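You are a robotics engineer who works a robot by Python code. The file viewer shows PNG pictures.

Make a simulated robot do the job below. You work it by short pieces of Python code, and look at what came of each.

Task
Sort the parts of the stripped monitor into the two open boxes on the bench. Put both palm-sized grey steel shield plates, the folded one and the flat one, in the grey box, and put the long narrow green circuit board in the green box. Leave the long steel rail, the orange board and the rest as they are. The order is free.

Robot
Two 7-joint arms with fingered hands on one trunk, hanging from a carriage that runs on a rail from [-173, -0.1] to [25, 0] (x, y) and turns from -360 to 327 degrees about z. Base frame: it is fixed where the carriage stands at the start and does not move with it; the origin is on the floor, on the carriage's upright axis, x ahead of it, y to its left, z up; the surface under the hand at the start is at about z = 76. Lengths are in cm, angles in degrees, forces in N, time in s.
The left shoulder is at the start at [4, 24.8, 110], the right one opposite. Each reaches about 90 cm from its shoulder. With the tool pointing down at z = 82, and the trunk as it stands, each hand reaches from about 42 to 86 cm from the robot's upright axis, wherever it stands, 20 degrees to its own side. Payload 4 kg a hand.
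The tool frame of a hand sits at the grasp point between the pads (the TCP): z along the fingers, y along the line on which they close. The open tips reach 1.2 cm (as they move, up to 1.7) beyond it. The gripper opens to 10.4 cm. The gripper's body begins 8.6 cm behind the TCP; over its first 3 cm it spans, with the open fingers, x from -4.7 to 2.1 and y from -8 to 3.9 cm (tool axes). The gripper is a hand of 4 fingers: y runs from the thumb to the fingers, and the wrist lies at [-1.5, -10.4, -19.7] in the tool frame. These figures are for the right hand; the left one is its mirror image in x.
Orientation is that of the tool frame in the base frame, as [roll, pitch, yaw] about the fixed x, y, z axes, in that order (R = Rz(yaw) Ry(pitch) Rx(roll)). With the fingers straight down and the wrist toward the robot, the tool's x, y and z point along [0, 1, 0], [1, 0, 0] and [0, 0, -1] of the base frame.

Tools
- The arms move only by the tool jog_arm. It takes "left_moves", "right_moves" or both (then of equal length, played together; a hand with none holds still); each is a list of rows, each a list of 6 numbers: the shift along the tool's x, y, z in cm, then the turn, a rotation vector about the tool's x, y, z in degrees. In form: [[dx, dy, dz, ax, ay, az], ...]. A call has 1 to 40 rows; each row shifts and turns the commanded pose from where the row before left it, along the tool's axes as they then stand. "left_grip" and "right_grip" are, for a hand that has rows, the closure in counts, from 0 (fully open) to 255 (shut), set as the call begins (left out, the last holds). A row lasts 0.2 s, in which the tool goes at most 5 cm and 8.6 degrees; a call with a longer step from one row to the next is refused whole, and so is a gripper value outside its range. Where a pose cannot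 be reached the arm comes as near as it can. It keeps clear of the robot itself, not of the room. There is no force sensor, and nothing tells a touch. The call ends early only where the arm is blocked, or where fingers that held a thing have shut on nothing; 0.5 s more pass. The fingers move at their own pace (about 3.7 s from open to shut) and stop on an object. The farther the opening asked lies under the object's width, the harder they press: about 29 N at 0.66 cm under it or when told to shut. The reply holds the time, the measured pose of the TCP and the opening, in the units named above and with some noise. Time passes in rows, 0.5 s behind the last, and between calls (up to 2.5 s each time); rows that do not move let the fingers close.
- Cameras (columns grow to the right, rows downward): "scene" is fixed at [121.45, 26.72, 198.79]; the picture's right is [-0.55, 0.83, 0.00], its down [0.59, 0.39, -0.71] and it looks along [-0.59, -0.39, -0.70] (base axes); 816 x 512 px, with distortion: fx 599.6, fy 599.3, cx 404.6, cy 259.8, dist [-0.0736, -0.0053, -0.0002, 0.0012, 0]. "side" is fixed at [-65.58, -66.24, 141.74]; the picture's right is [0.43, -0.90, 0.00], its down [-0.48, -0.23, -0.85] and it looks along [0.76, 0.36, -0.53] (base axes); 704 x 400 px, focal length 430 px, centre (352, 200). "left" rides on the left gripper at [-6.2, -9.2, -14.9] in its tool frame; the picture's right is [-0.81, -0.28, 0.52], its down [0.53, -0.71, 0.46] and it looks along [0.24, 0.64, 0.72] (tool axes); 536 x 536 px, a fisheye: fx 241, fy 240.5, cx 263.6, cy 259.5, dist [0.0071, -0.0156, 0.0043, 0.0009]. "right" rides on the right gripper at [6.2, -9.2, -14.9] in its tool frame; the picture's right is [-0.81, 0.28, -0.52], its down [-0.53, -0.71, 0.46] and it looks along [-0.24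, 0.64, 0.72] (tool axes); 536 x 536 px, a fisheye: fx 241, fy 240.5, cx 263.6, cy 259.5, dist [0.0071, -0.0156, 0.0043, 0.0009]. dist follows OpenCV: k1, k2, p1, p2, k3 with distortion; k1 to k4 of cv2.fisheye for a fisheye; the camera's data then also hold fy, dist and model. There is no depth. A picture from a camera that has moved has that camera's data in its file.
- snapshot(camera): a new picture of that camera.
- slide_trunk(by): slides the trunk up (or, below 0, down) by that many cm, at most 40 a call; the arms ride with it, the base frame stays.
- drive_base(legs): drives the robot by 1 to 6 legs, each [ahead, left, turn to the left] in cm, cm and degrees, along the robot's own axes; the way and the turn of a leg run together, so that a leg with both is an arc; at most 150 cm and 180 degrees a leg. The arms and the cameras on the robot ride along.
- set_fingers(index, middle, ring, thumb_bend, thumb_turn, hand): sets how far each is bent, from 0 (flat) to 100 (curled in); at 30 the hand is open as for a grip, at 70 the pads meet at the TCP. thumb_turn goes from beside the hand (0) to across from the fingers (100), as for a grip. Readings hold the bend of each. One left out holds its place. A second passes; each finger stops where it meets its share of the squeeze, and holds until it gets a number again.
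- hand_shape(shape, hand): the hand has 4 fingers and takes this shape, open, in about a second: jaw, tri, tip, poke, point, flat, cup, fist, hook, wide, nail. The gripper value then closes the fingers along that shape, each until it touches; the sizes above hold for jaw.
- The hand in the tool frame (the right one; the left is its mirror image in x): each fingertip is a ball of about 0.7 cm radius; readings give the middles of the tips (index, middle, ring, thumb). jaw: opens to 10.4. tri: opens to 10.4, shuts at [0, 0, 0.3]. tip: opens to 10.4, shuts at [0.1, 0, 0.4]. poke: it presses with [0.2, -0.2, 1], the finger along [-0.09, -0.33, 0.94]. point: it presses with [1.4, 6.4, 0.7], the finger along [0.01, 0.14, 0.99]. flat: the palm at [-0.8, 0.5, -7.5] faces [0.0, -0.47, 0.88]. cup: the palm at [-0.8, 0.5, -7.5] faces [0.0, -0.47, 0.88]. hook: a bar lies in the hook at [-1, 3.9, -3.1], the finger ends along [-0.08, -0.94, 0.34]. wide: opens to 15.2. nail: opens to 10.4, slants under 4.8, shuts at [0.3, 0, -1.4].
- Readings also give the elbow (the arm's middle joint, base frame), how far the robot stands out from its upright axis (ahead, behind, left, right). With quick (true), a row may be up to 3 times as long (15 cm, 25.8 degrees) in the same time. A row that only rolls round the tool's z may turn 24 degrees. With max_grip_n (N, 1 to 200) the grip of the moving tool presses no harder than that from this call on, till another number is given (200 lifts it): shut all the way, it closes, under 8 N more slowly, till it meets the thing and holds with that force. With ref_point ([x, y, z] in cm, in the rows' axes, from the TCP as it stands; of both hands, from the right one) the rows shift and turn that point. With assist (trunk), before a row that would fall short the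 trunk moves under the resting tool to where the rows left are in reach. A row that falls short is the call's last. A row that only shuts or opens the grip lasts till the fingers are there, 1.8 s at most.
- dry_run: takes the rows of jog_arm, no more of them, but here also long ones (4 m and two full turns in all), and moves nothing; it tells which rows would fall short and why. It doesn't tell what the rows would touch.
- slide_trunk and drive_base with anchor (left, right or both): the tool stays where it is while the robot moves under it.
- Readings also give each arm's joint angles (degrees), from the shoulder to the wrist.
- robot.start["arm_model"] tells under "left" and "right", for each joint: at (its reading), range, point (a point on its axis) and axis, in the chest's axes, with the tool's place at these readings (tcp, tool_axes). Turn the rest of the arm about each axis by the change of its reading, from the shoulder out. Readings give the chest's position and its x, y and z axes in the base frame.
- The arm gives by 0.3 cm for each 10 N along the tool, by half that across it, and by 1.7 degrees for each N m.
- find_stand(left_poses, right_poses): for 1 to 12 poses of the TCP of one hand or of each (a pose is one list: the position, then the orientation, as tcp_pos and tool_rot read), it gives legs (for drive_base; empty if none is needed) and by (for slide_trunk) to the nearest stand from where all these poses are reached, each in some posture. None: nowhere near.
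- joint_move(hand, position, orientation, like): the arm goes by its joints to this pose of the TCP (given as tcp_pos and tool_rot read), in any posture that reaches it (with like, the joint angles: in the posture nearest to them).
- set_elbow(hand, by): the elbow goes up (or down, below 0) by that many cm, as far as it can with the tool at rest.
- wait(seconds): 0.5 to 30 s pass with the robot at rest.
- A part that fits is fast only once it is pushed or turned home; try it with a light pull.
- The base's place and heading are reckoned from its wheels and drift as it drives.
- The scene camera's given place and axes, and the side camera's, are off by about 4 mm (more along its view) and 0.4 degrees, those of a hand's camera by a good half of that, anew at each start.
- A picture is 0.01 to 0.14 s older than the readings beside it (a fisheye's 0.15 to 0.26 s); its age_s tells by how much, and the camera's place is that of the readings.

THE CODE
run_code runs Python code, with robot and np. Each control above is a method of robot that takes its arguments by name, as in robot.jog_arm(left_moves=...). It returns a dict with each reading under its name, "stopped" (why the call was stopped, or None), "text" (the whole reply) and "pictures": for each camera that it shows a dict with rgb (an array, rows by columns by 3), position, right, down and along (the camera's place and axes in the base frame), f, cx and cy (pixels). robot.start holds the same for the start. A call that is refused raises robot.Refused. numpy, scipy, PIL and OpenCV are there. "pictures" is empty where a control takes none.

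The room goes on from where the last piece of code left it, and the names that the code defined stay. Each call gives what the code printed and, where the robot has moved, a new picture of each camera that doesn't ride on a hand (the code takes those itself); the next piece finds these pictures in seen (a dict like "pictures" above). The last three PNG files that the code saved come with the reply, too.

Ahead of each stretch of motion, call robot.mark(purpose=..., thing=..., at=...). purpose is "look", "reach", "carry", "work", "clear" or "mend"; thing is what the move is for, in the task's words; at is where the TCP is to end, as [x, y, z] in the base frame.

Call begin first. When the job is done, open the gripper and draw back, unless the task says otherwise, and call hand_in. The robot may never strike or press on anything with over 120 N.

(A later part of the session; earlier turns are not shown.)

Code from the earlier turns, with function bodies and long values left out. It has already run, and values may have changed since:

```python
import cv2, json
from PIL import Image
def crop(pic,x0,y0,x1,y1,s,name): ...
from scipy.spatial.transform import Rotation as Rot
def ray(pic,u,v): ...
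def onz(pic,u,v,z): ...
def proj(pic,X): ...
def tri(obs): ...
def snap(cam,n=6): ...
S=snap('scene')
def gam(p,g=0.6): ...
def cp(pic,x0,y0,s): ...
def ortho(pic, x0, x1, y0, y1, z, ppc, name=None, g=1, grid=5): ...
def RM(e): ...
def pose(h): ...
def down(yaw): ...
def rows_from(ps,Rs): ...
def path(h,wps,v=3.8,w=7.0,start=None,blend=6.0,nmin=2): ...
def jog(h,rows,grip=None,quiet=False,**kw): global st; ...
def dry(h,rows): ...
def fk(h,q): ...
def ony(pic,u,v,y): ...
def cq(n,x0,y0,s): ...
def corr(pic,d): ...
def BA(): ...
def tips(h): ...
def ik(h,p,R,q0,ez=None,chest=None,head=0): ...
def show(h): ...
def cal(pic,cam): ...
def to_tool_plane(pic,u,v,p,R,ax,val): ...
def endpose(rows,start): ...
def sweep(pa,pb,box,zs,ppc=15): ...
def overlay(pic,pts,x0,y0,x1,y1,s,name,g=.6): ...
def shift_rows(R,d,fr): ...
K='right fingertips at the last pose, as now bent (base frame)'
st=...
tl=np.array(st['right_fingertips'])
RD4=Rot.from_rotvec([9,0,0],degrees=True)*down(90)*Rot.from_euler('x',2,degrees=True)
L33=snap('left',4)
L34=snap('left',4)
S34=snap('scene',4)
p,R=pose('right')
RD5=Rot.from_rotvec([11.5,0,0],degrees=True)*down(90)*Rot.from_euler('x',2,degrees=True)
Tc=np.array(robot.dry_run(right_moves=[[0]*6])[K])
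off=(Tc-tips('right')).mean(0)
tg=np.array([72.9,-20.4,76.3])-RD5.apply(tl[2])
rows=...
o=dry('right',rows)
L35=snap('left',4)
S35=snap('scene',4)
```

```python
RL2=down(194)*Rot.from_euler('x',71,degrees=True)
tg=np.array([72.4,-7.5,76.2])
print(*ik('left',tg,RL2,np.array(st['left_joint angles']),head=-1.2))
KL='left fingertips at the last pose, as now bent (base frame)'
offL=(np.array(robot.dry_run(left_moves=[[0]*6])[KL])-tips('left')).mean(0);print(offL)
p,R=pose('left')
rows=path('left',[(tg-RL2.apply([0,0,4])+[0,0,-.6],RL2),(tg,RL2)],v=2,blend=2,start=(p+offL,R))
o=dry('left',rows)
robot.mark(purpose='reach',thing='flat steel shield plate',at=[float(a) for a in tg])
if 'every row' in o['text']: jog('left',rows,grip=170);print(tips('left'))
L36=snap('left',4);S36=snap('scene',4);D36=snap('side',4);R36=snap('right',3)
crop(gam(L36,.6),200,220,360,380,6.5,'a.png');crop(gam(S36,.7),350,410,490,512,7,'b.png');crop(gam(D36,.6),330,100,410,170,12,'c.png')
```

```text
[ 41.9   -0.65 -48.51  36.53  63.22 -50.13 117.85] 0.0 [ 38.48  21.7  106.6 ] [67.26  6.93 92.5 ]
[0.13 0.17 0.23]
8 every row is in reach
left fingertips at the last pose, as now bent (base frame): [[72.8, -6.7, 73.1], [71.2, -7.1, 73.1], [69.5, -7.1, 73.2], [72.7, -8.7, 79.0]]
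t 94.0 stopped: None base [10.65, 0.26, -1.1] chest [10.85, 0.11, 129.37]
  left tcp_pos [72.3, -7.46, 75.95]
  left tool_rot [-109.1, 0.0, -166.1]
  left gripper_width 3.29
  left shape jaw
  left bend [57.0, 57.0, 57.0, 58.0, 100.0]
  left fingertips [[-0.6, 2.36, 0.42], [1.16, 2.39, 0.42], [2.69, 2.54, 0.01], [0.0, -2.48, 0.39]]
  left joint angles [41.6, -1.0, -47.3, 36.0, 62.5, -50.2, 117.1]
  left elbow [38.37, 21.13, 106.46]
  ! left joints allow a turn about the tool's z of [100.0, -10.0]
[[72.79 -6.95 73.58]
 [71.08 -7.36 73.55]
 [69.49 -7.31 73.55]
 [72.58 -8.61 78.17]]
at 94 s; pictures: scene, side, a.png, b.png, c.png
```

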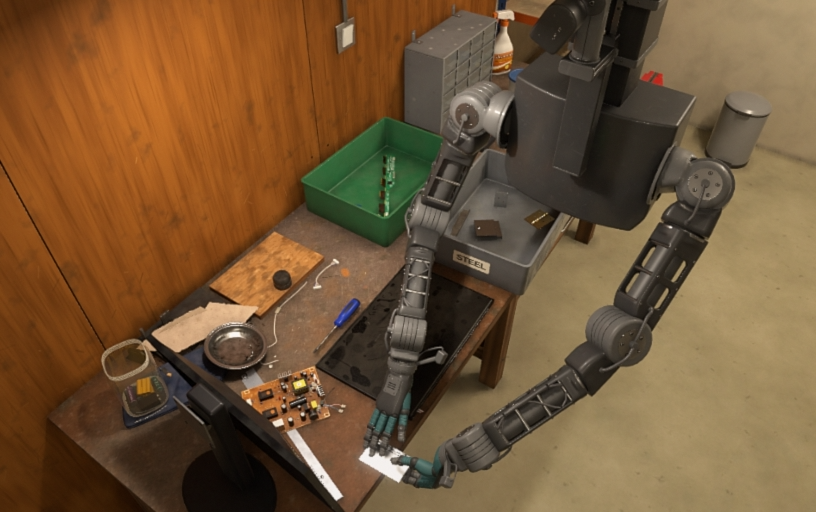

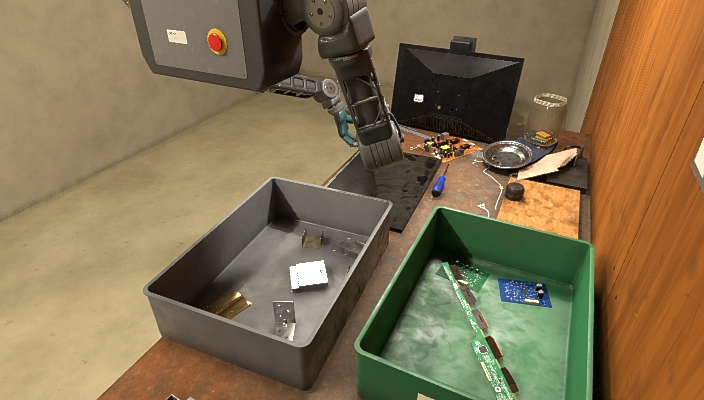

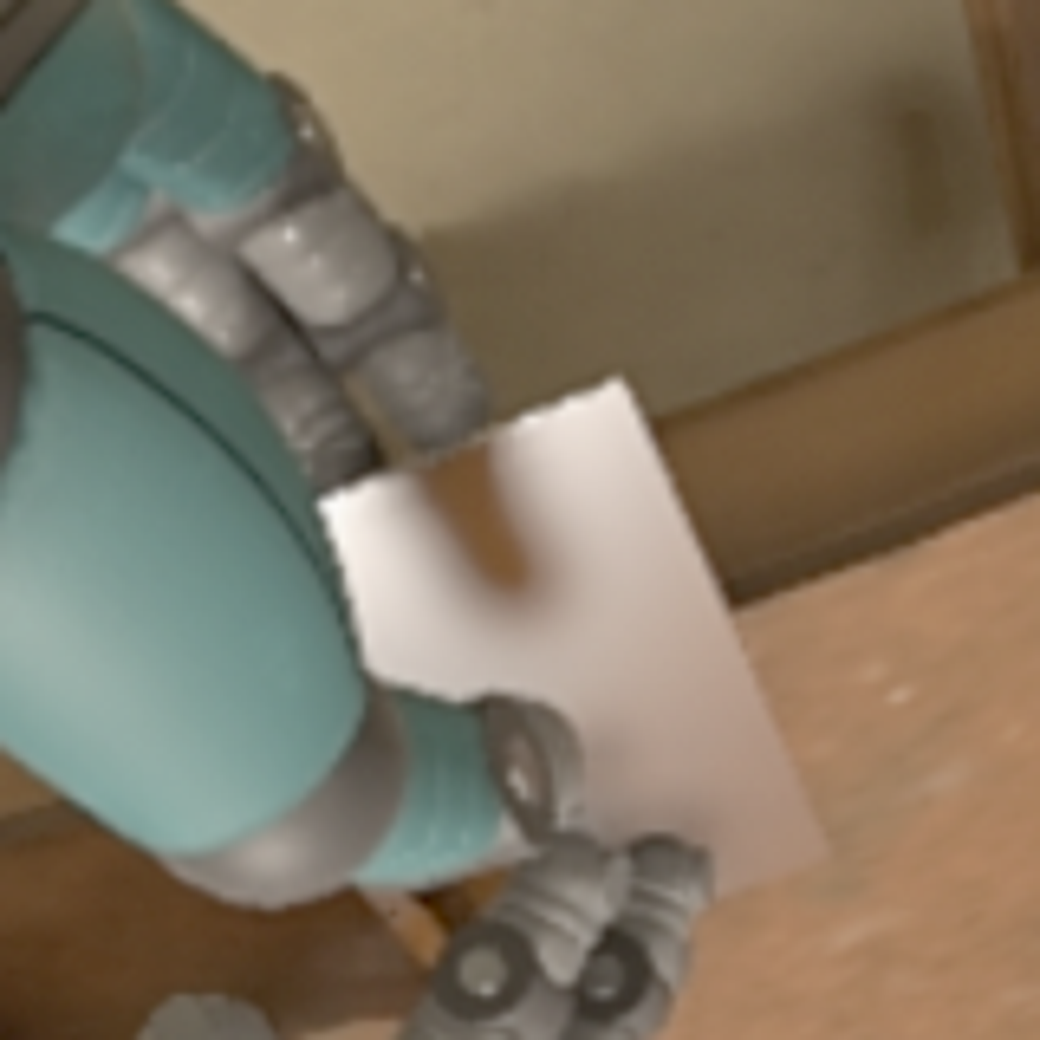

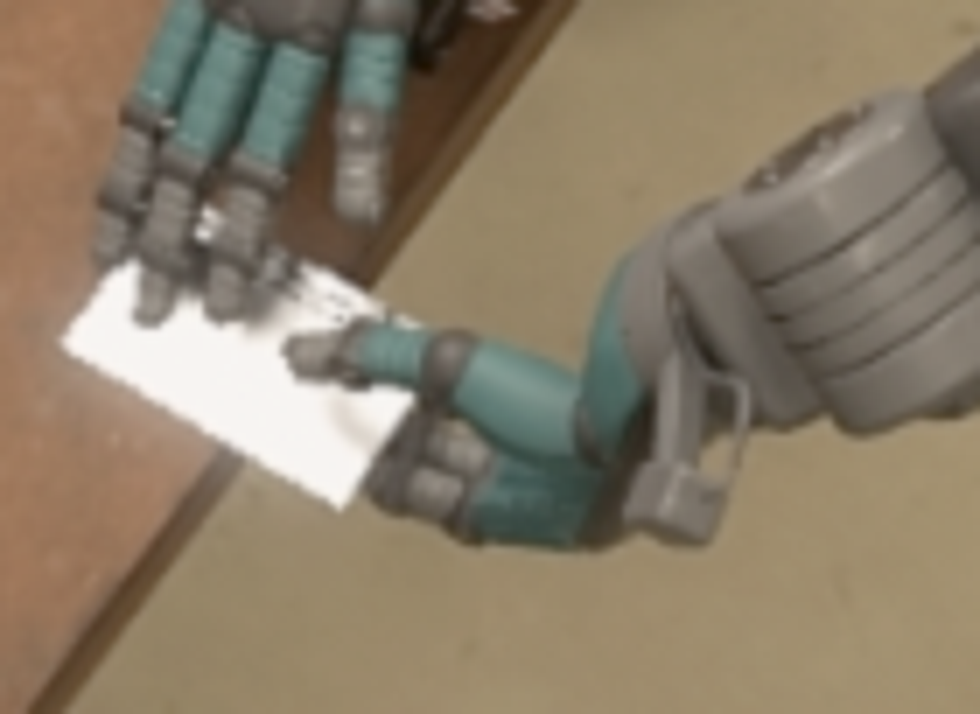

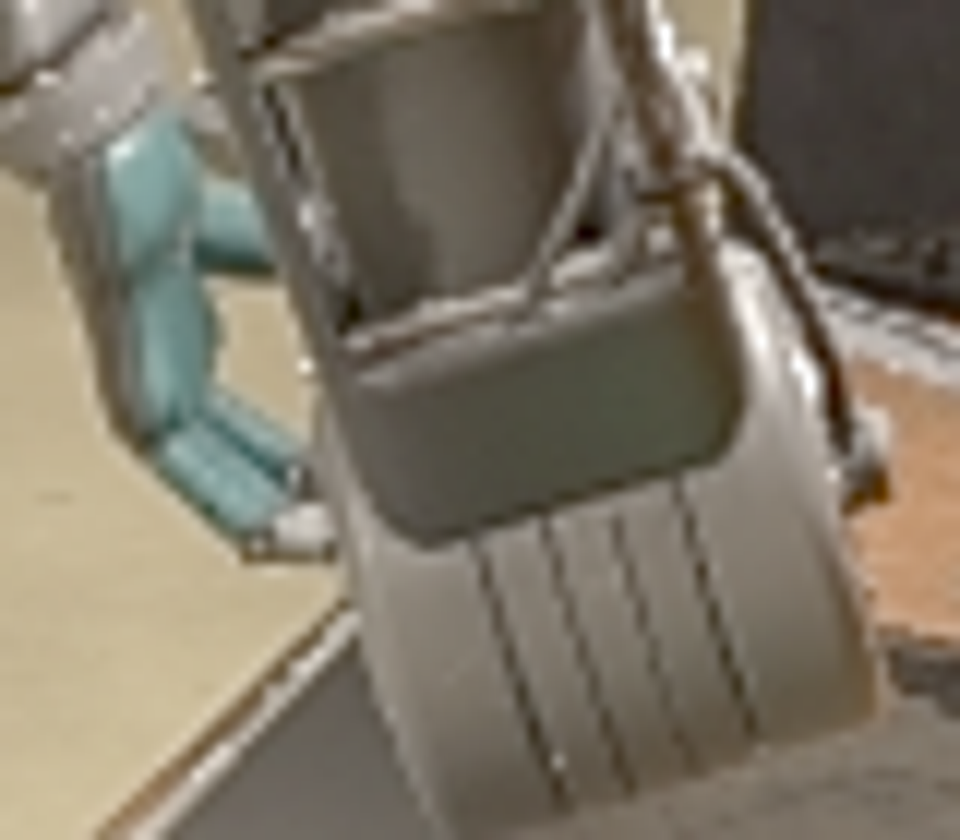

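```python
jog('left',shift_rows(RL2,[0,-0.15,0.2],[1])+[[0]*6]*6,grip=255,max_grip_n=18);print(tips('left'))
L37=snap('left',3);crop(gam(L37,.6),200,220,360,380,6,'a.png')
if st['left_gripper_width']<0.6 and st['stopped'] is None:
    robot.mark(purpose='carry',thing='flat steel shield plate',at=[-7,-15,80])
    p,R=pose('right')
    rr_=path('right',[(p+[0,-1,4],None),([54,-25,86],down(90))],v=3.3,blend=3)
    n=len(rr_)
    ll=[[0]*6]*2+shift_rows(RL2,[-1.5,0,4],np.minimum(2,np.minimum(np.arange(n-2)+1,n-2-np.arange(n-2))))
    o=robot.dry_run(left_moves=ll,right_moves=rr_);print(n,o['text'])
    if 'every row' in o['text']:
        st=robot.jog_arm(left_moves=ll,right_moves=rr_);show('left');show('right')
    L38=snap('left',3);S38=snap('scene',3);D38=snap('side',3)
    crop(gam(L38,.6),200,220,360,380,6,'b.png');crop(gam(S38,.7),350,400,490,512,7,'c.png')
```

```text
t 96.7 stopped: None base [10.65, 0.26, -1.1] chest [10.86, 0.11, 129.37]
  left tcp_pos [72.4, -7.68, 76.17]
  left tool_rot [-108.8, 0.2, -166.0]
  left gripper_width 0.0
  left shape jaw
  left bend [70.0, 71.0, 71.0, 70.0, 100.0]
  left fingertips [[-0.37, 0.4, 0.42], [1.17, 0.53, 0.33], [2.74, 0.4, 0.05], [0.0, -0.58, 0.28]]
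  left joint angles [41.3, -0.7, -47.4, 37.0, 62.1, -50.3, 117.8]
  left elbow [38.23, 21.63, 107.12]
  ! left joints allow a turn about the tool's z of [100.0, -10.0]
[[72.83 -7.85 75.66]
 [71.3  -8.1  75.56]
 [69.72 -8.26 75.77]
 [72.51 -8.12 76.63]]
8 every row is in reach
left fingertips at the last pose, as now bent (base frame): [[71.3, -7.8, 79.8], [69.9, -8.0, 79.8], [68.2, -8.3, 79.9], [71.0, -8.1, 80.8]]
right fingertips at the last pose, as now bent (base frame): [[63.6, -23.9, 88.2], [64.6, -26.2, 87.7], [63.8, -28.4, 88.1], [59.7, -21.1, 90.5]]
t 99.5 stopped: None base [10.65, 0.26, -1.1] chest [10.83, 0.13, 129.31]
  left tcp_pos [70.93, -7.73, 80.34]
  left tool_rot [-109.1, 0.0, -165.9]
  left gripper_width 0.0
  left shape jaw
  left bend [70.0, 71.0, 71.0, 70.0, 100.0]
  left fingertips [[-0.61, 0.44, 0.43], [1.17, 0.53, 0.33], [2.76, 0.21, -0.02], [-0.12, -0.6, 0.3]]
  left joint angles [39.1, 6.7, -51.5, 55.1, 59.7, -55.1, 130.4]
  left elbow [37.26, 25.51, 105.37]
  ! left joints allow a turn about the tool's z of [130.0, -30.0]
  ! right joints allow a turn about the tool's z of [100.0, -220.0]
t 99.5 stopped: None base [10.65, 0.26, -1.1] chest [10.83, 0.13, 129.31]
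  right tcp_pos [54.22, -25.16, 85.9]
  right tool_rot [-179.4, -0.2, 90.2]
  right gripper_width 0.0
  right shape flat
  right bend [0.0, 0.0, 0.0, 32.0, 0.0]
  right fingertips [[1.17, 9.67, -2.48], [-1.08, 10.6, -1.9], [-3.3, 9.77, -2.37], [4.13, 5.72, -4.68]]
  right joint angles [-7.8, 37.5, -18.4, 122.6, 12.9, -68.0, 34.0]
  right elbow [13.3, -43.71, 102.76]
  ! left joints allow a turn about the tool's z of [130.0, -30.0]
  ! right joints allow a turn about the tool's z of [100.0, -220.0]
at 100 s; pictures: scene, side, a.png, b.png, c.png
```

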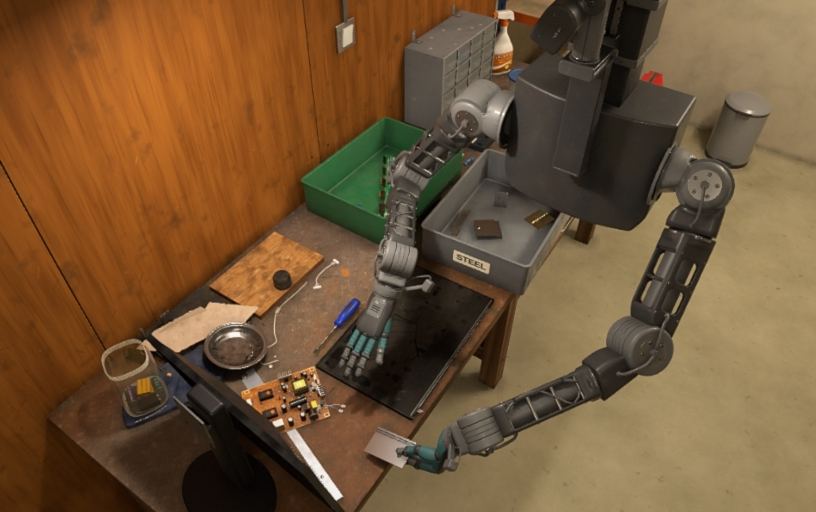

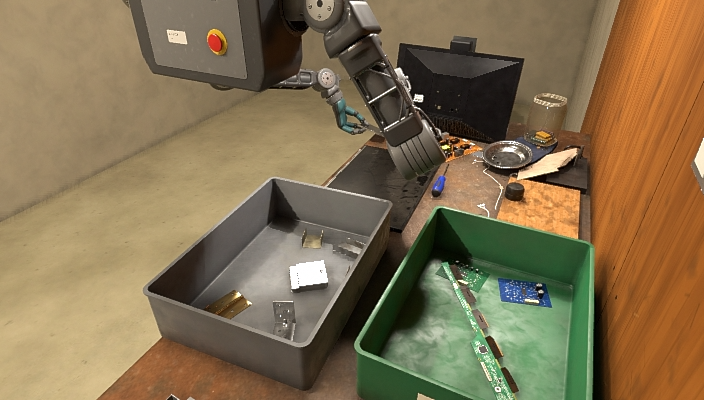

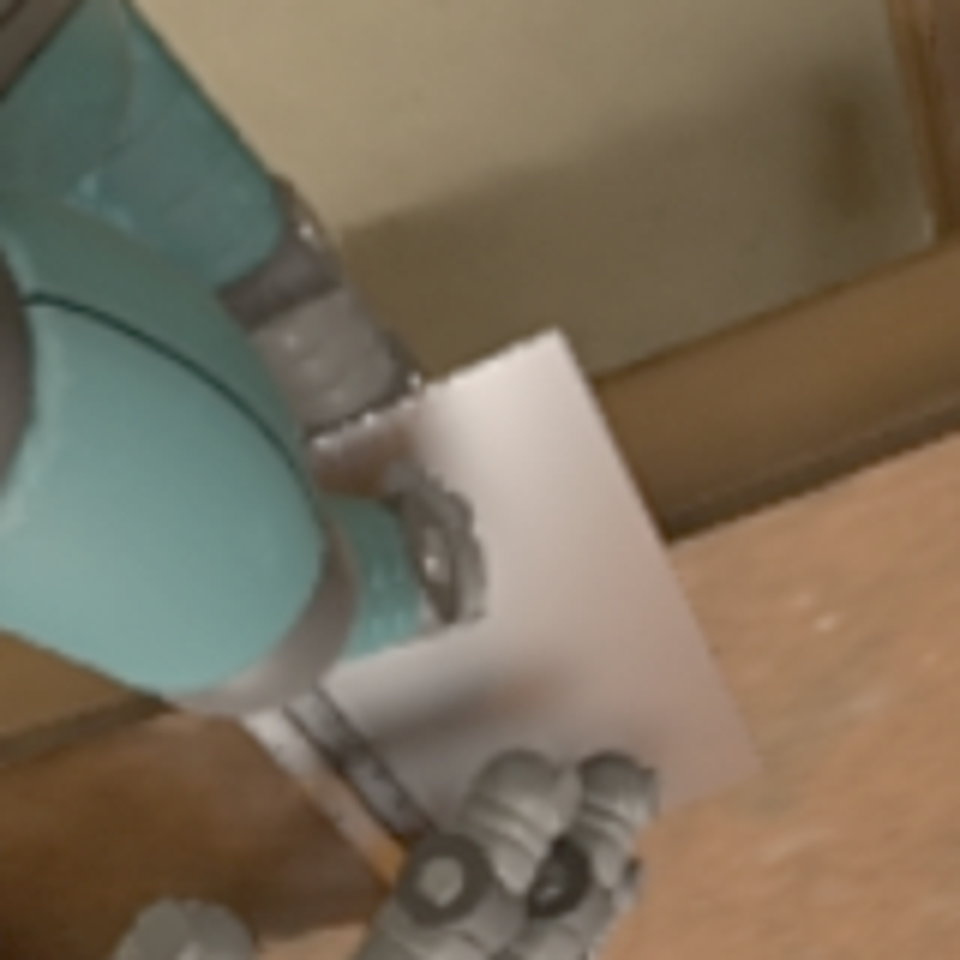

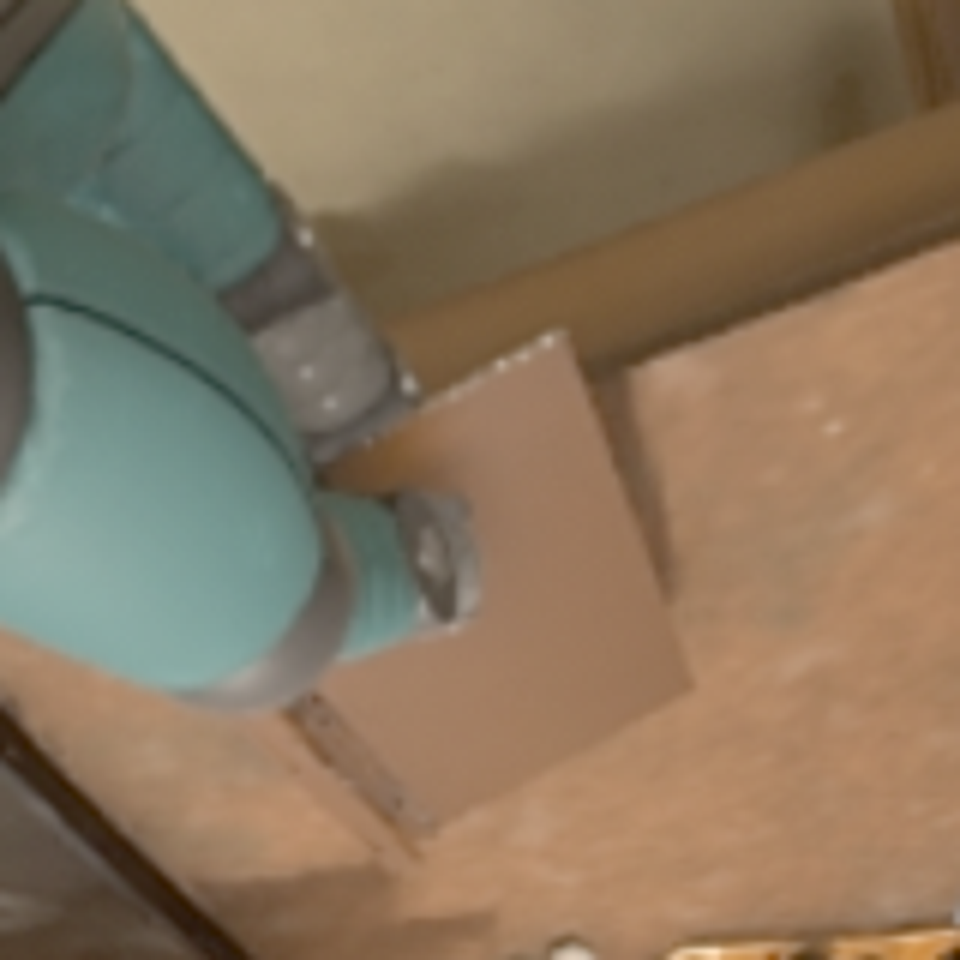

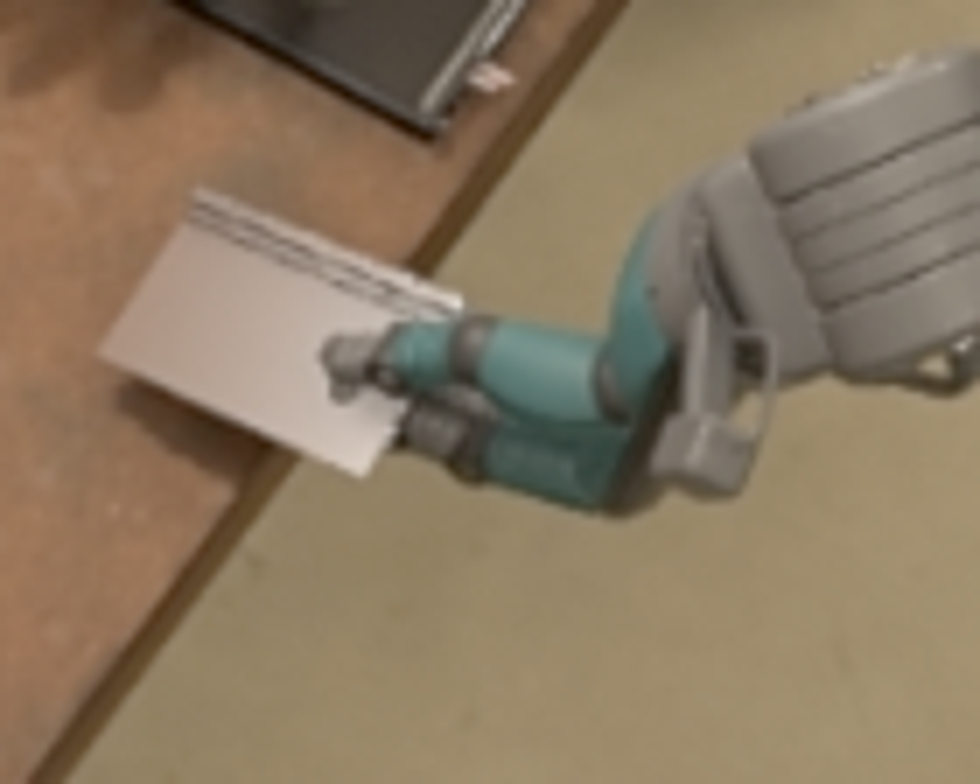

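```python
p,R=pose('left')
lq=cp(cal(L38,'left'),200,220,6);sq=cp(cal(S38,'scene'),350,400,7)
pc=np.array([tri([lq(562,330),sq(362,477)])[0],tri([lq(693,685),sq(98,355)])[0],tri([lq(420,858),sq(200,187)])[0]])
pcl=R.inv().apply(pc-p);print(pc,pcl)
RL3=down(100)*Rot.from_euler('x',42,degrees=True)*Rot.from_euler('y',10,degrees=True)
for a_ in(-10,0,10): print(a_,(down(100)*Rot.from_euler('x',42,degrees=True)*Rot.from_euler('y',a_,degrees=True)).apply(pcl))
Image.fromarray(np.hstack([ortho(cal(p_,c),-32,16,-42,-4,76.4,17,g=.7,grid=5) for p_,c in ((D38,'side'),(S38,'scene'))])).save('a.png')
```

```text
[[ 73.66  -5.73  80.04]
 [ 73.71 -15.55  77.84]
 [ 68.27 -15.49  79.81]] [[-3.13  0.7  -1.11]
 [-0.79 -0.34  8.62]
 [ 4.47 -1.75  6.67]]
-10 [[ 2.09 -2.57  0.75]
 [-5.36 -3.26 -5.98]
 [-6.69  2.11 -4.29]]
0 [[ 1.79 -2.87  0.35]
 [-5.8  -1.83 -6.18]
 [-6.45  3.4  -3.79]]
10 [[ 1.44 -3.08 -0.06]
 [-6.06 -0.34 -6.19]
 [-6.07  4.58 -3.14]]
at 100 s; pictures: a.png
```

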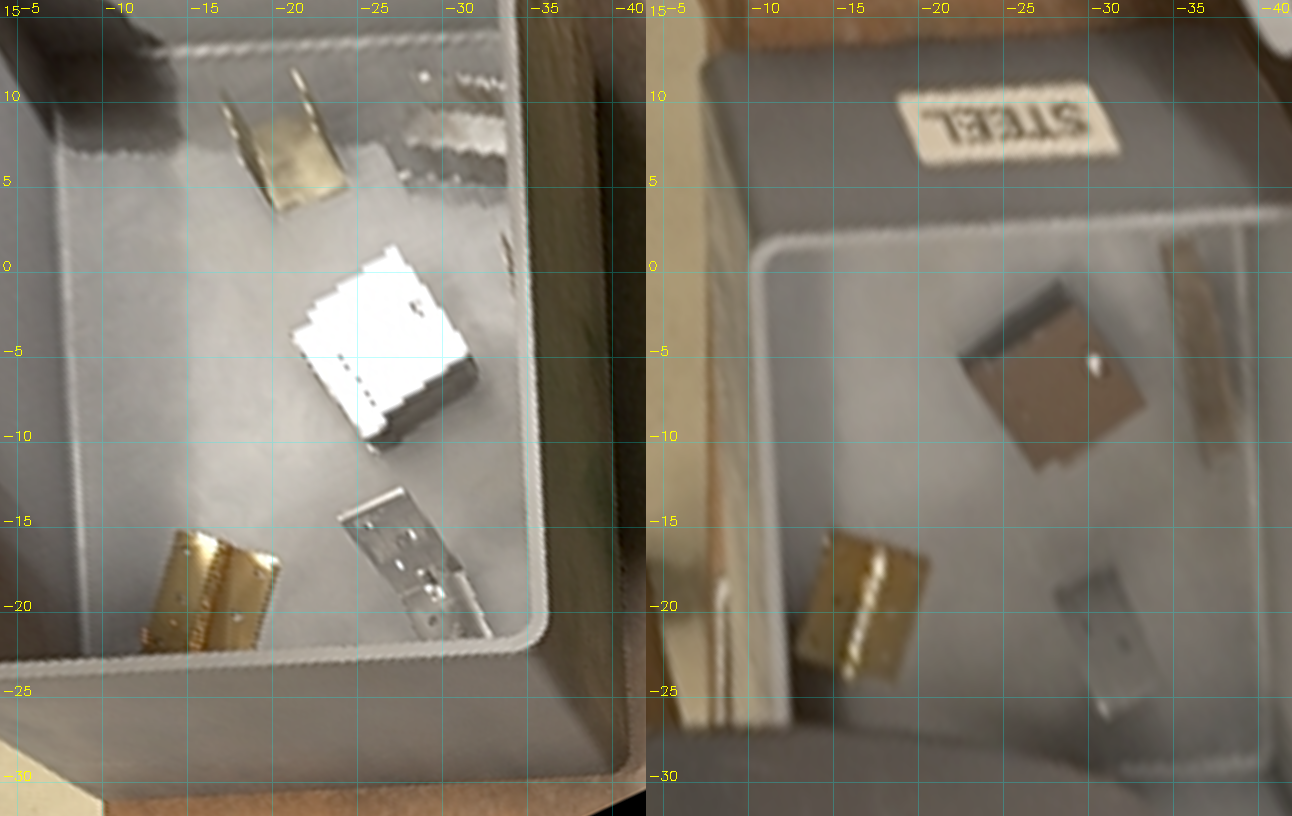

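```python
RL3=down(93)*Rot.from_euler('x',42,degrees=True)*Rot.from_euler('y',-9,degrees=True)
hp=np.array([[x,y,z] for x in(-2.4,4.7) for y,z in((4,-8.6),(-8,-11.6),(6.5,-4),(4.5,0.5))])
fin=np.array([-4.5,-15.8,82.5]);print(fin+RL3.apply(pcl));print(fin+RL3.apply(hp))
DX=43
ll=path('left',[([66,-13,90],RL2*Rot.from_euler('x',-6,degrees=True)),([fin[0]+DX,fin[1],99],RL3)],v=3.2,w=6.5)
n=len(ll)
pr,Rr=pose('right');wv=np.minimum(3,np.minimum(np.arange(10)+1,10-np.arange(10)))
rr_=shift_rows(Rr,np.array([57,-45,100])-pr,wv)+[[0]*6]*(n-10)
o=robot.dry_run(left_moves=ll,right_moves=rr_);print(n,o['text'])
dn=shift_rows(RL3,[0,0,-16.5],[1]*5)
o2=robot.dry_run(left_moves=ll+dn,right_moves=rr_+[[0]*6]*5);print(o2['text'])
if 'every row' in o['text'] and 'every row' in o2['text']:
    robot.mark(purpose='carry',thing='flat steel shield plate',at=[float(a) for a in fin])
    st=robot.jog_arm(left_moves=ll,right_moves=rr_);show('left');show('right')
L39=snap('left',3);crop(gam(L39,.6),180,200,380,400,5,'a.png')
```

```text
[[ -2.77 -18.64  83.21]
 [-10.25 -18.23  76.49]
 [-10.85 -12.76  78.25]]
[[  4.45 -16.36  86.41]
 [ -2.5  -16.25  96.65]
 [  3.31 -17.14  81.37]
 [ -1.11 -18.07  79.4 ]
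 [  3.34  -9.39  85.59]
 [ -3.61  -9.29  95.82]
 [  2.2  -10.17  80.54]
 [ -2.22 -11.11  78.58]]
21 every row is in reach
left fingertips at the last pose, as now bent (base frame): [[38.6, -16.2, 98.5], [38.4, -14.5, 98.3], [38.2, -12.8, 98.5], [37.8, -15.7, 99.2]]
right fingertips at the last pose, as now bent (base frame): [[66.4, -43.8, 102.3], [67.4, -46.1, 101.7], [66.6, -48.3, 102.2], [62.5, -40.9, 104.6]]
every row is in reach
left fingertips at the last pose, as now bent (base frame): [[38.6, -16.3, 82.0], [38.5, -14.6, 81.8], [38.2, -12.9, 82.0], [37.8, -15.8, 82.7]]
right fingertips at the last pose, as now bent (base frame): [[66.4, -43.8, 102.3], [67.4, -46.1, 101.7], [66.6, -48.3, 102.2], [62.5, -40.9, 104.6]]
t 104.2 stopped: None base [10.65, 0.26, -1.0] chest [10.81, 0.1, 129.3]
  left tcp_pos [38.52, -15.58, 98.85]
  left tool_rot [-137.7, 6.8, 99.1]
  left gripper_width 0.0
  left shape jaw
  left bend [70.0, 70.0, 71.0, 70.0, 100.0]
  left fingertips [[-0.42, 0.48, 0.39], [1.09, 0.56, 0.28], [2.77, 0.46, -0.03], [0.1, -0.52, 0.24]]
  left joint angles [58.2, 4.6, -78.6, 105.1, 64.1, -97.1, 104.1]
  left elbow [43.49, 23.71, 112.64]
  ! left joints allow a turn about the tool's z of [240.0, -100.0]
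  ! right joints allow a turn about the tool's z of [140.0, -190.0]
t 104.2 stopped: None base [10.65, 0.26, -1.0] chest [10.81, 0.1, 129.3]
  right tcp_pos [56.87, -45.12, 99.91]
  right tool_rot [-179.3, -0.2, 90.2]
  right gripper_width 0.0
  right shape flat
  right bend [0.0, 0.0, 0.0, 32.0, 0.0]
  right fingertips [[1.17, 9.67, -2.48], [-1.08, 10.6, -1.9], [-3.3, 9.77, -2.37], [4.13, 5.72, -4.68]]
  right joint angles [-13.8, 58.5, 16.1, 117.9, 53.2, -68.5, 15.5]
  right elbow [12.63, -52.78, 113.11]
  ! left joints allow a turn about the tool's z of [240.0, -100.0]
  ! right joints allow a turn about the tool's z of [140.0, -190.0]
at 104 s; pictures: scene, side, a.png
```

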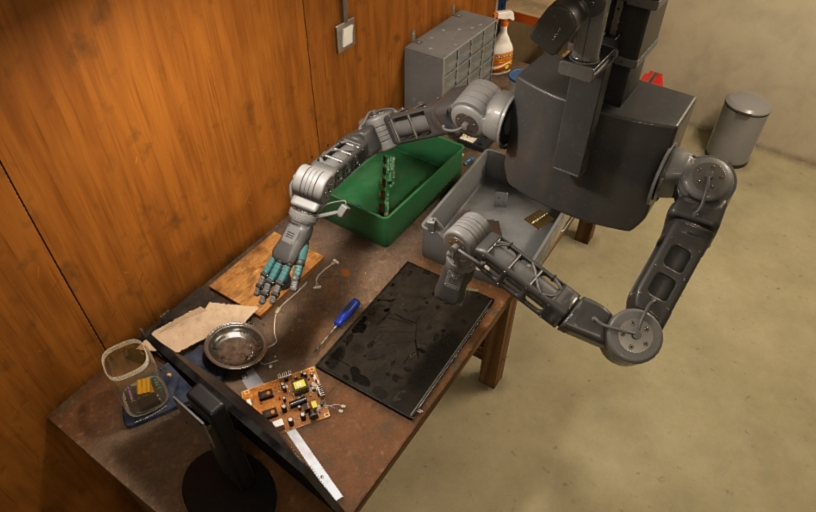

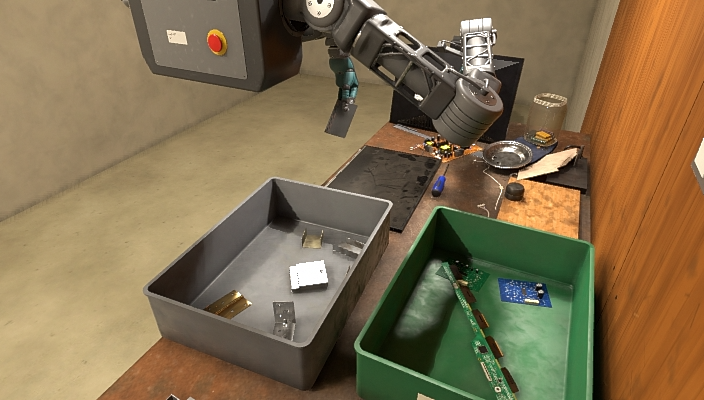

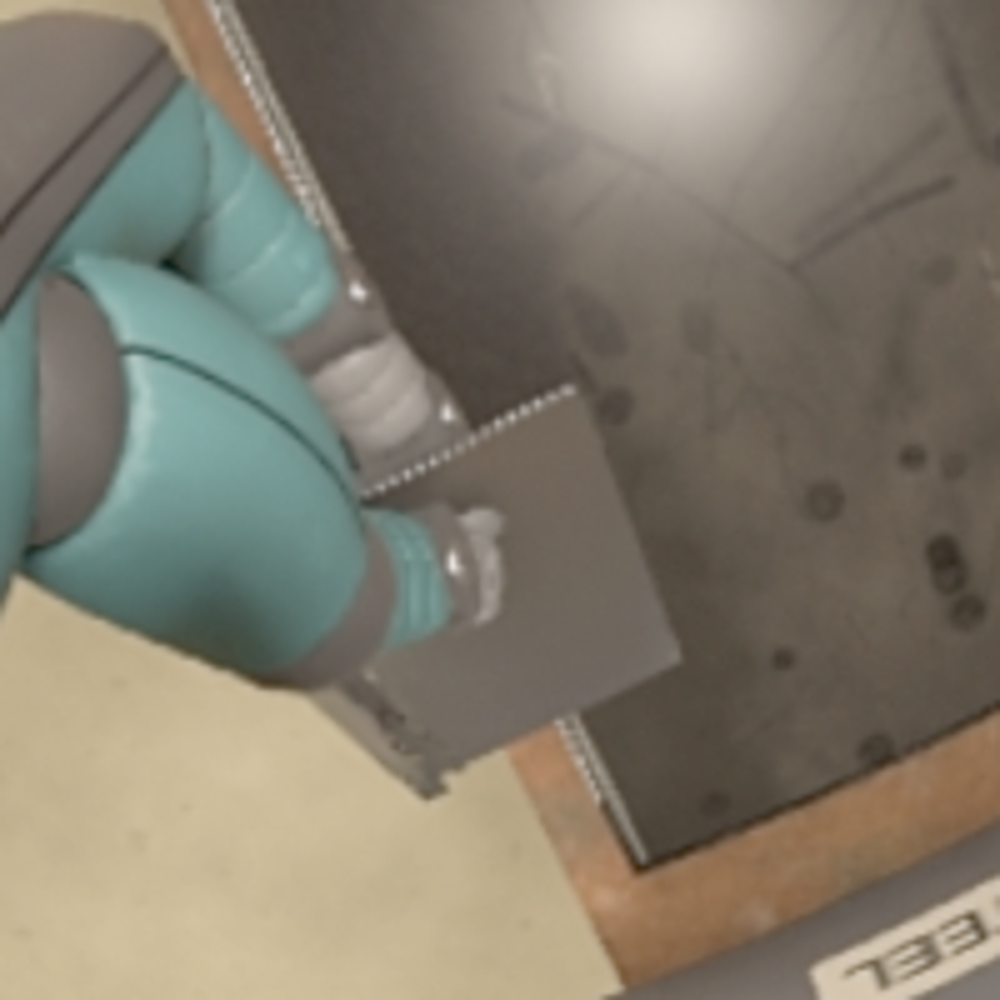

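```python
st=robot.drive_base(legs=[[-43,0,0]]);show('left')
L40=snap('left',4);D40=snap('side',3);S40=snap('scene',3)
p,R=pose('left')
im=np.array(Image.fromarray(gam(L40,.7)).resize((1072,1072),Image.BICUBIC))
fin=np.array([-5.3,-16.8,82.65])
pts=np.vstack([p+R.apply(pcl),(fin+RL3.apply(pcl))*[1,1,0]+[0,0,76.4]])
for u,v in (proj(cal(L40,'left'),pts)+.5)*2: cv2.circle(im,(int(u),int(v)),4,(255,0,0),-1)
Image.fromarray(im).save('a.png')
ortho(cal(L40,'left'),-25,16,-42,-4,76.4,20,'b.png',g=.7,grid=5);
```

```text
t 107.1 stopped: None base [-31.73, 0.11, -1.3] chest [-32.02, -0.0, 129.32]
  left tcp_pos [-4.35, -15.66, 98.83]
  left tool_rot [-137.7, 6.9, 98.9]
  left gripper_width 0.0
  left shape jaw
  left bend [70.0, 70.0, 71.0, 70.0, 100.0]
  left fingertips [[-0.42, 0.48, 0.39], [1.09, 0.56, 0.28], [2.77, 0.46, -0.03], [0.1, -0.52, 0.24]]
  left joint angles [58.2, 4.6, -78.6, 105.0, 64.2, -97.1, 103.5]
  left elbow [0.26, 24.02, 112.47]
at 107 s; pictures: scene, side, a.png, b.png
```

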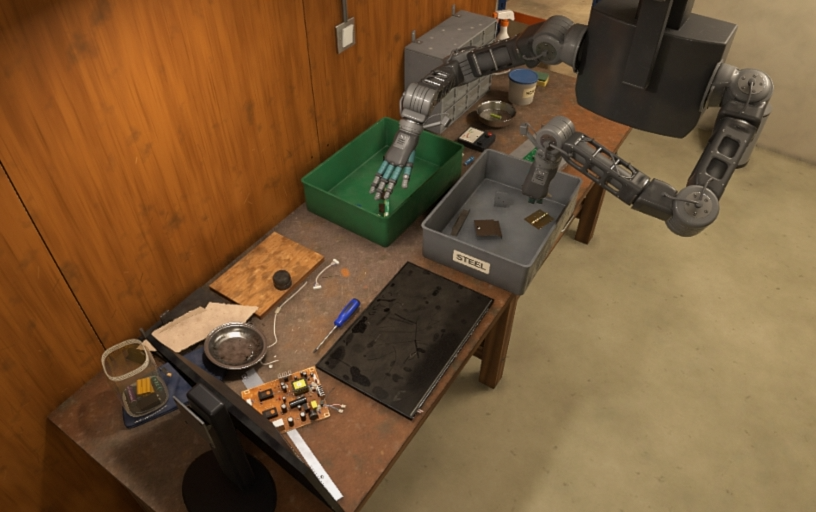

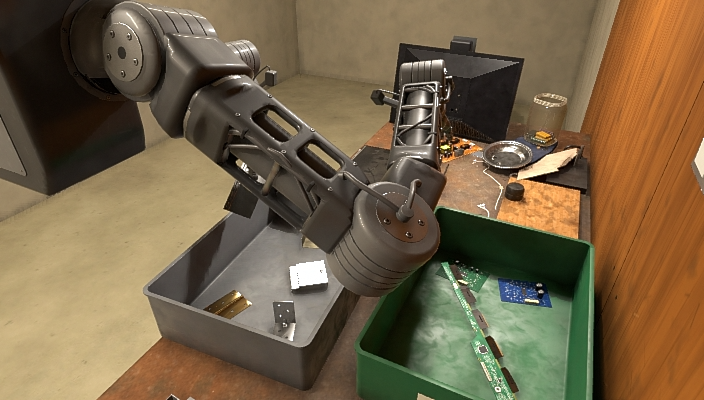

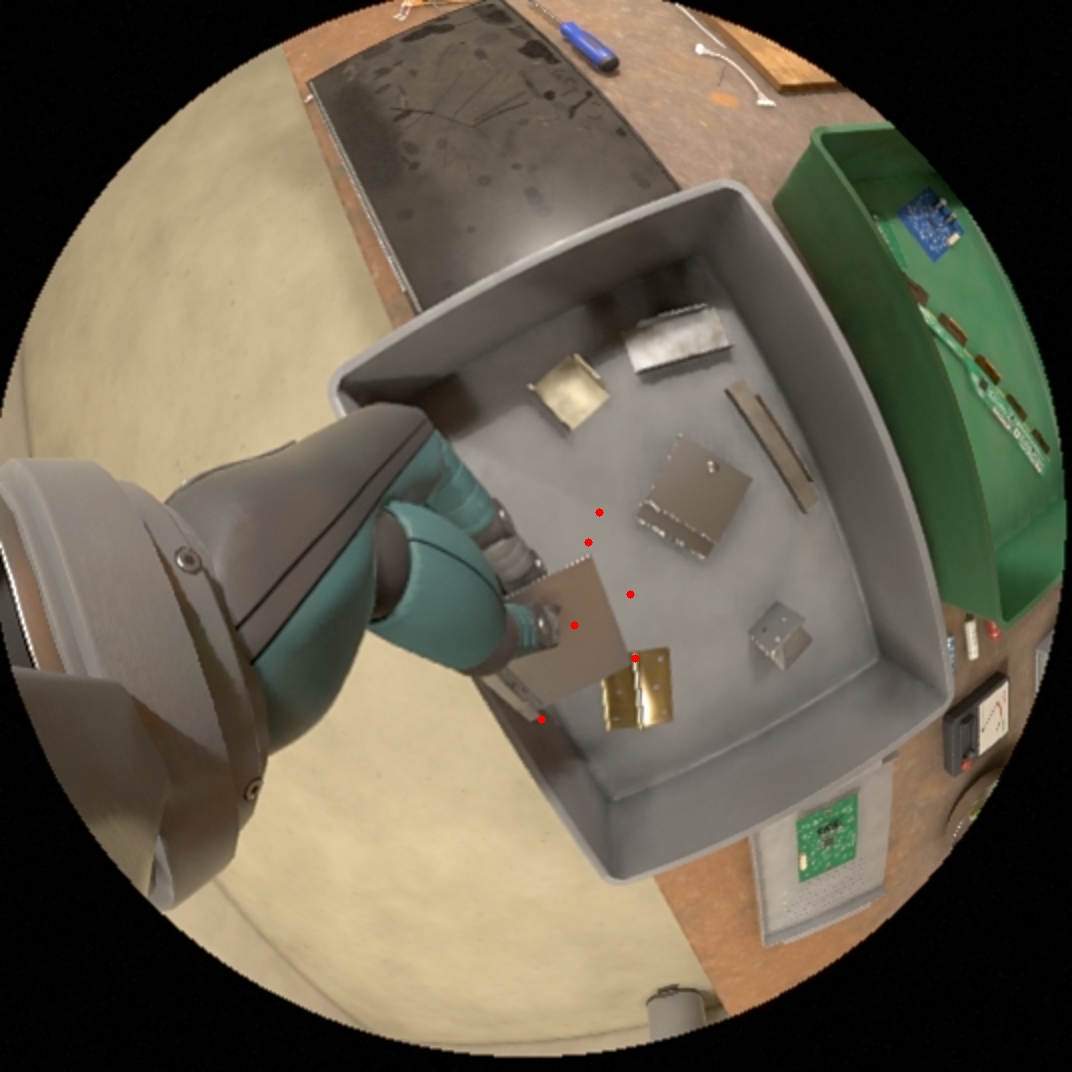

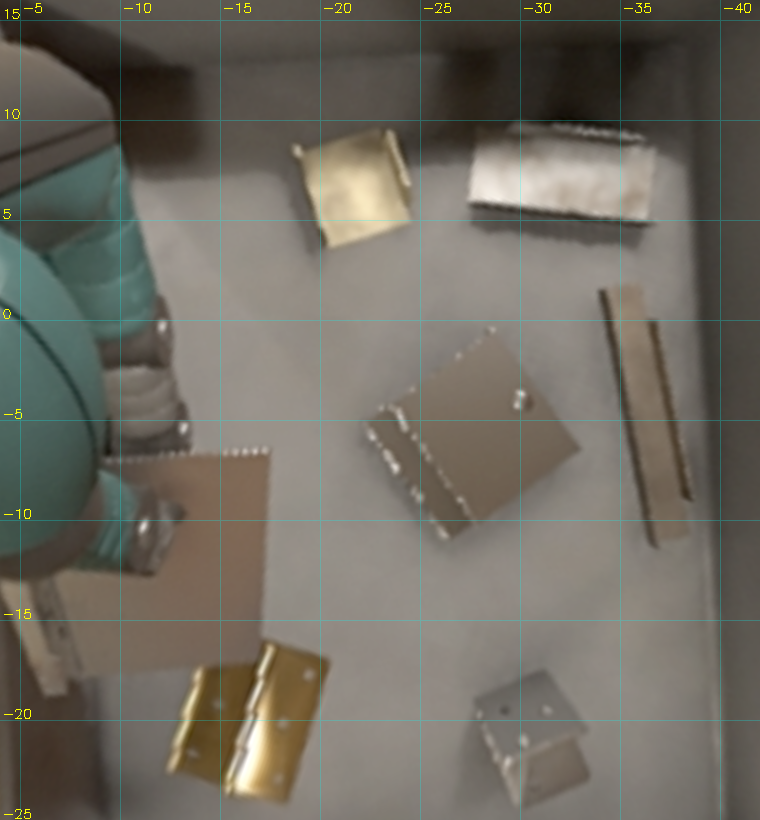

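```python
fin=np.array([-5.3,-17.0,82.8])
robot.mark(purpose='carry',thing='flat steel shield plate',at=[float(a) for a in fin])
rows=path('left',[(fin,RL3)],v=2.8)
o=dry('left',rows)
if 'every row' in o['text']:
    jog('left',rows)
    if st['stopped'] is None:
        robot.mark(purpose='clear',thing='flat steel shield plate',at=[-3.3,-17,81.2])
        jog('left',[[0]*6]+shift_rows(RL3,[2.0,0,-1.6],[1,2,2,2,2,2,2,1]),grip=85);print(tips('left'))
L41=snap('left',3);crop(gam(L41,.7),150,150,430,430,3.7,'a.png')
```

```text
8 every row is in reach
left fingertips at the last pose, as now bent (base frame): [[-5.1, -17.3, 82.3], [-5.2, -15.8, 82.1], [-5.4, -14.1, 82.3], [-5.8, -16.8, 83.1]]
t 109.1 stopped: None base [-31.78, 0.11, -1.3] chest [-32.06, -0.0, 129.31]
  left tcp_pos [-5.38, -16.79, 82.81]
  left tool_rot [-137.6, 6.8, 98.8]
  left gripper_width 0.0
  left shape jaw
  left bend [70.0, 71.0, 71.0, 70.0, 100.0]
  left fingertips [[-0.42, 0.48, 0.39], [1.15, 0.5, 0.44], [2.77, 0.32, 0.02], [0.14, -0.48, 0.25]]
  left joint angles [47.8, 3.4, -89.9, 90.3, 52.3, -80.5, 96.8]
  left elbow [-3.54, 22.96, 107.39]
  ! left joints allow a turn about the tool's z of [150.0, -60.0]
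t 112.7 stopped: None base [-31.78, 0.11, -1.3] chest [-32.06, -0.0, 129.31]
  left tcp_pos [-3.42, -16.78, 81.3]
  left tool_rot [-137.6, 6.8, 98.8]
  left gripper_width 6.89
  left shape jaw
  left bend [44.0, 43.0, 43.0, 44.0, 99.0]
  left fingertips [[-0.67, 4.13, 0.36], [1.17, 4.21, 0.39], [2.75, 4.24, 0.05], [-0.04, -4.25, 0.33]]
  left joint angles [47.7, 2.6, -89.3, 85.5, 52.8, -78.6, 93.3]
  left elbow [-3.6, 22.81, 107.28]
  ! left joints allow a turn about the tool's z of [140.0, -60.0]
[[ -0.49 -17.36  78.35]
 [ -0.73 -15.56  78.06]
 [ -0.72 -13.95  78.1 ]
 [ -6.78 -17.03  83.91]]
at 113 s; pictures: scene, side, a.png
```

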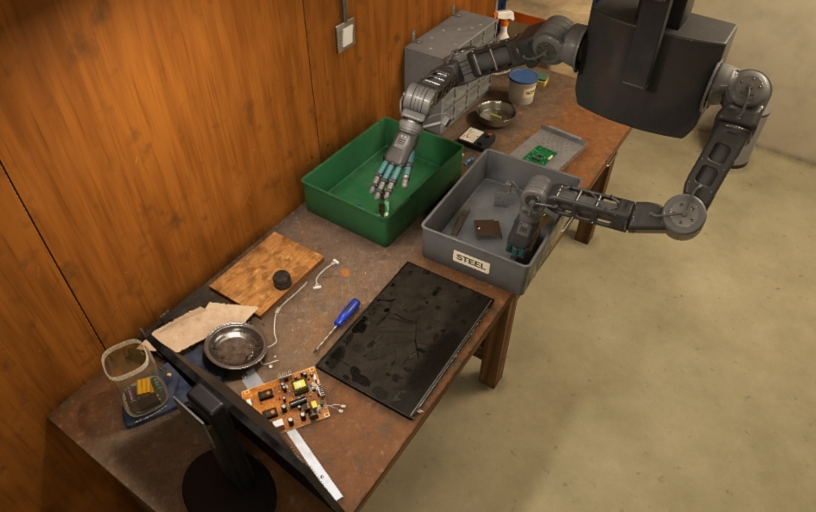

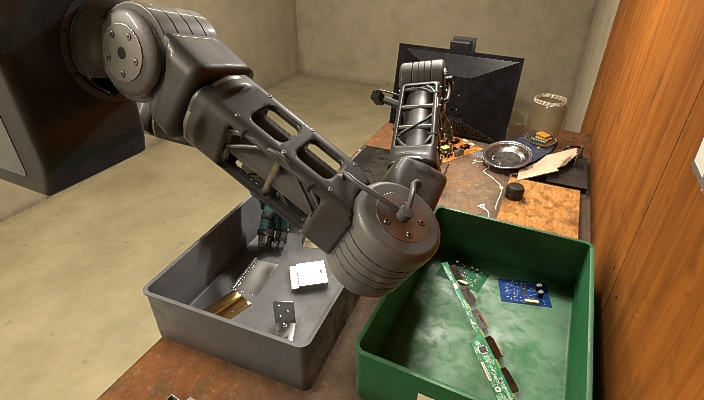

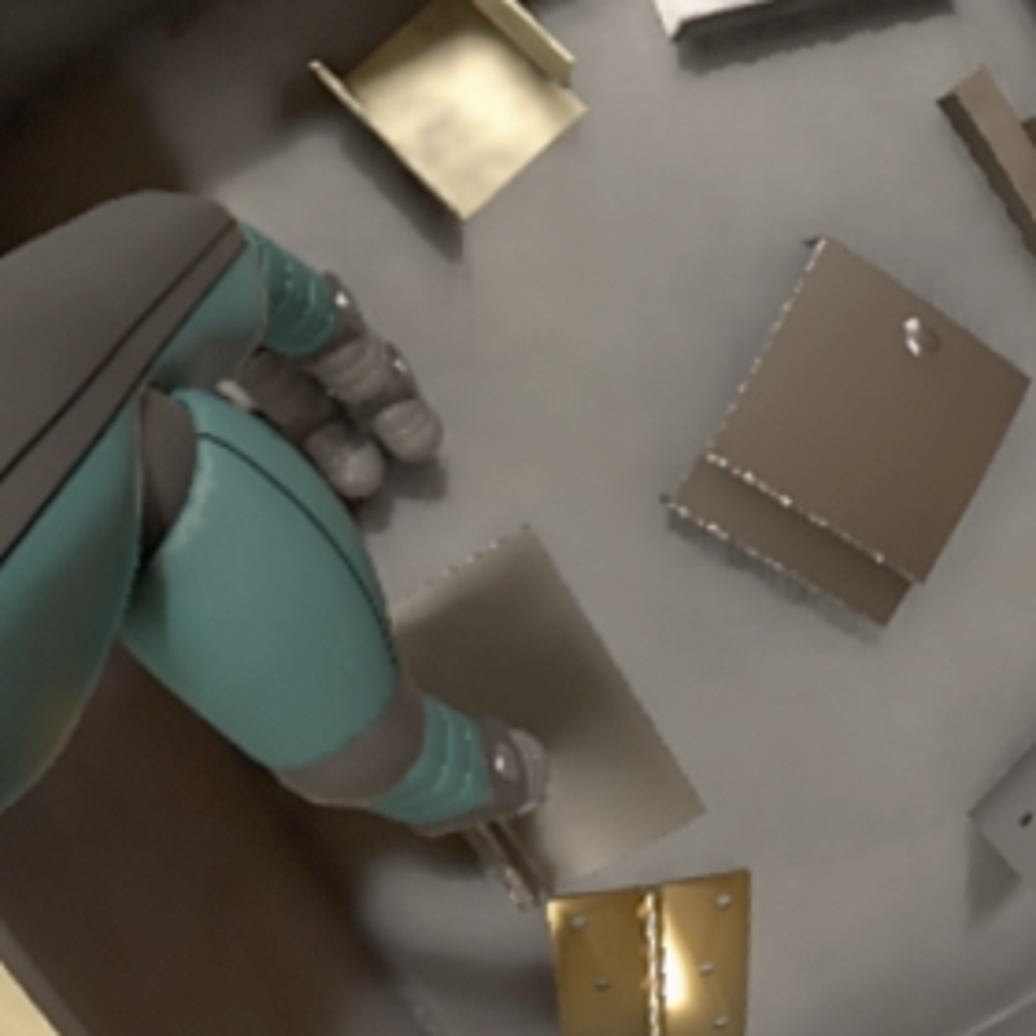

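```python
p,R=pose('left')
robot.mark(purpose='clear',thing='flat steel shield plate',at=[3,-6,104])
rows=path('left',[(p+[0,0,18],None),([3,-6,104],None)],v=3.8,blend=4)
o=dry('left',rows)
if 'every row' in o['text']: jog('left',rows,grip=0);print(tips('left'),tips('right'))
SF=snap('scene',5);LF=snap('left',3)
Image.fromarray(np.hstack([gam(q,.8)[90:512,90:620] for q in(S,SF)])).resize((1696,675),Image.BICUBIC).save('a.png')
crop(gam(LF,.7),0,0,536,536,2,'b.png')
Image.fromarray(np.hstack([ortho(cal(q,'scene'),55,92,-70,-6,76.2,12,g=.8,grid=5) for q in(S,SF)])).save('c.png')
```

```text
11 every row is in reach
left fingertips at the last pose, as now bent (base frame): [[6.0, -6.6, 101.1], [5.8, -4.8, 100.8], [5.7, -3.2, 100.9], [-0.2, -6.3, 106.7]]
t 115.3 stopped: None base [-31.78, 0.11, -1.3] chest [-32.06, -0.0, 129.31]
  left tcp_pos [2.99, -5.96, 104.18]
  left tool_rot [-137.6, 6.9, 99.0]
  left gripper_width 9.78
  left shape jaw
  left bend [31.0, 30.0, 30.0, 34.0, 97.0]
  left fingertips [[-0.63, 5.64, 0.35], [1.05, 5.81, 0.37], [2.75, 5.83, -0.02], [0.07, -5.86, 0.18]]
  left joint angles [65.3, 20.2, -71.9, 109.8, 75.6, -98.4, 94.0]
  left elbow [1.72, 32.67, 117.0]
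  ! left joints allow a turn about the tool's z of [220.0, -120.0]
[[  7.04  -6.45 100.22]
 [  6.9   -4.8   99.89]
 [  6.9   -3.05  99.96]
 [ -1.49  -6.13 107.96]] [[ 23.8  -43.88 102.33]
 [ 24.73 -46.13 101.74]
 [ 23.92 -48.35 102.21]
 [ 19.86 -40.95 104.58]]
at 117 s; pictures: scene, side, a.png, b.png, c.png
```

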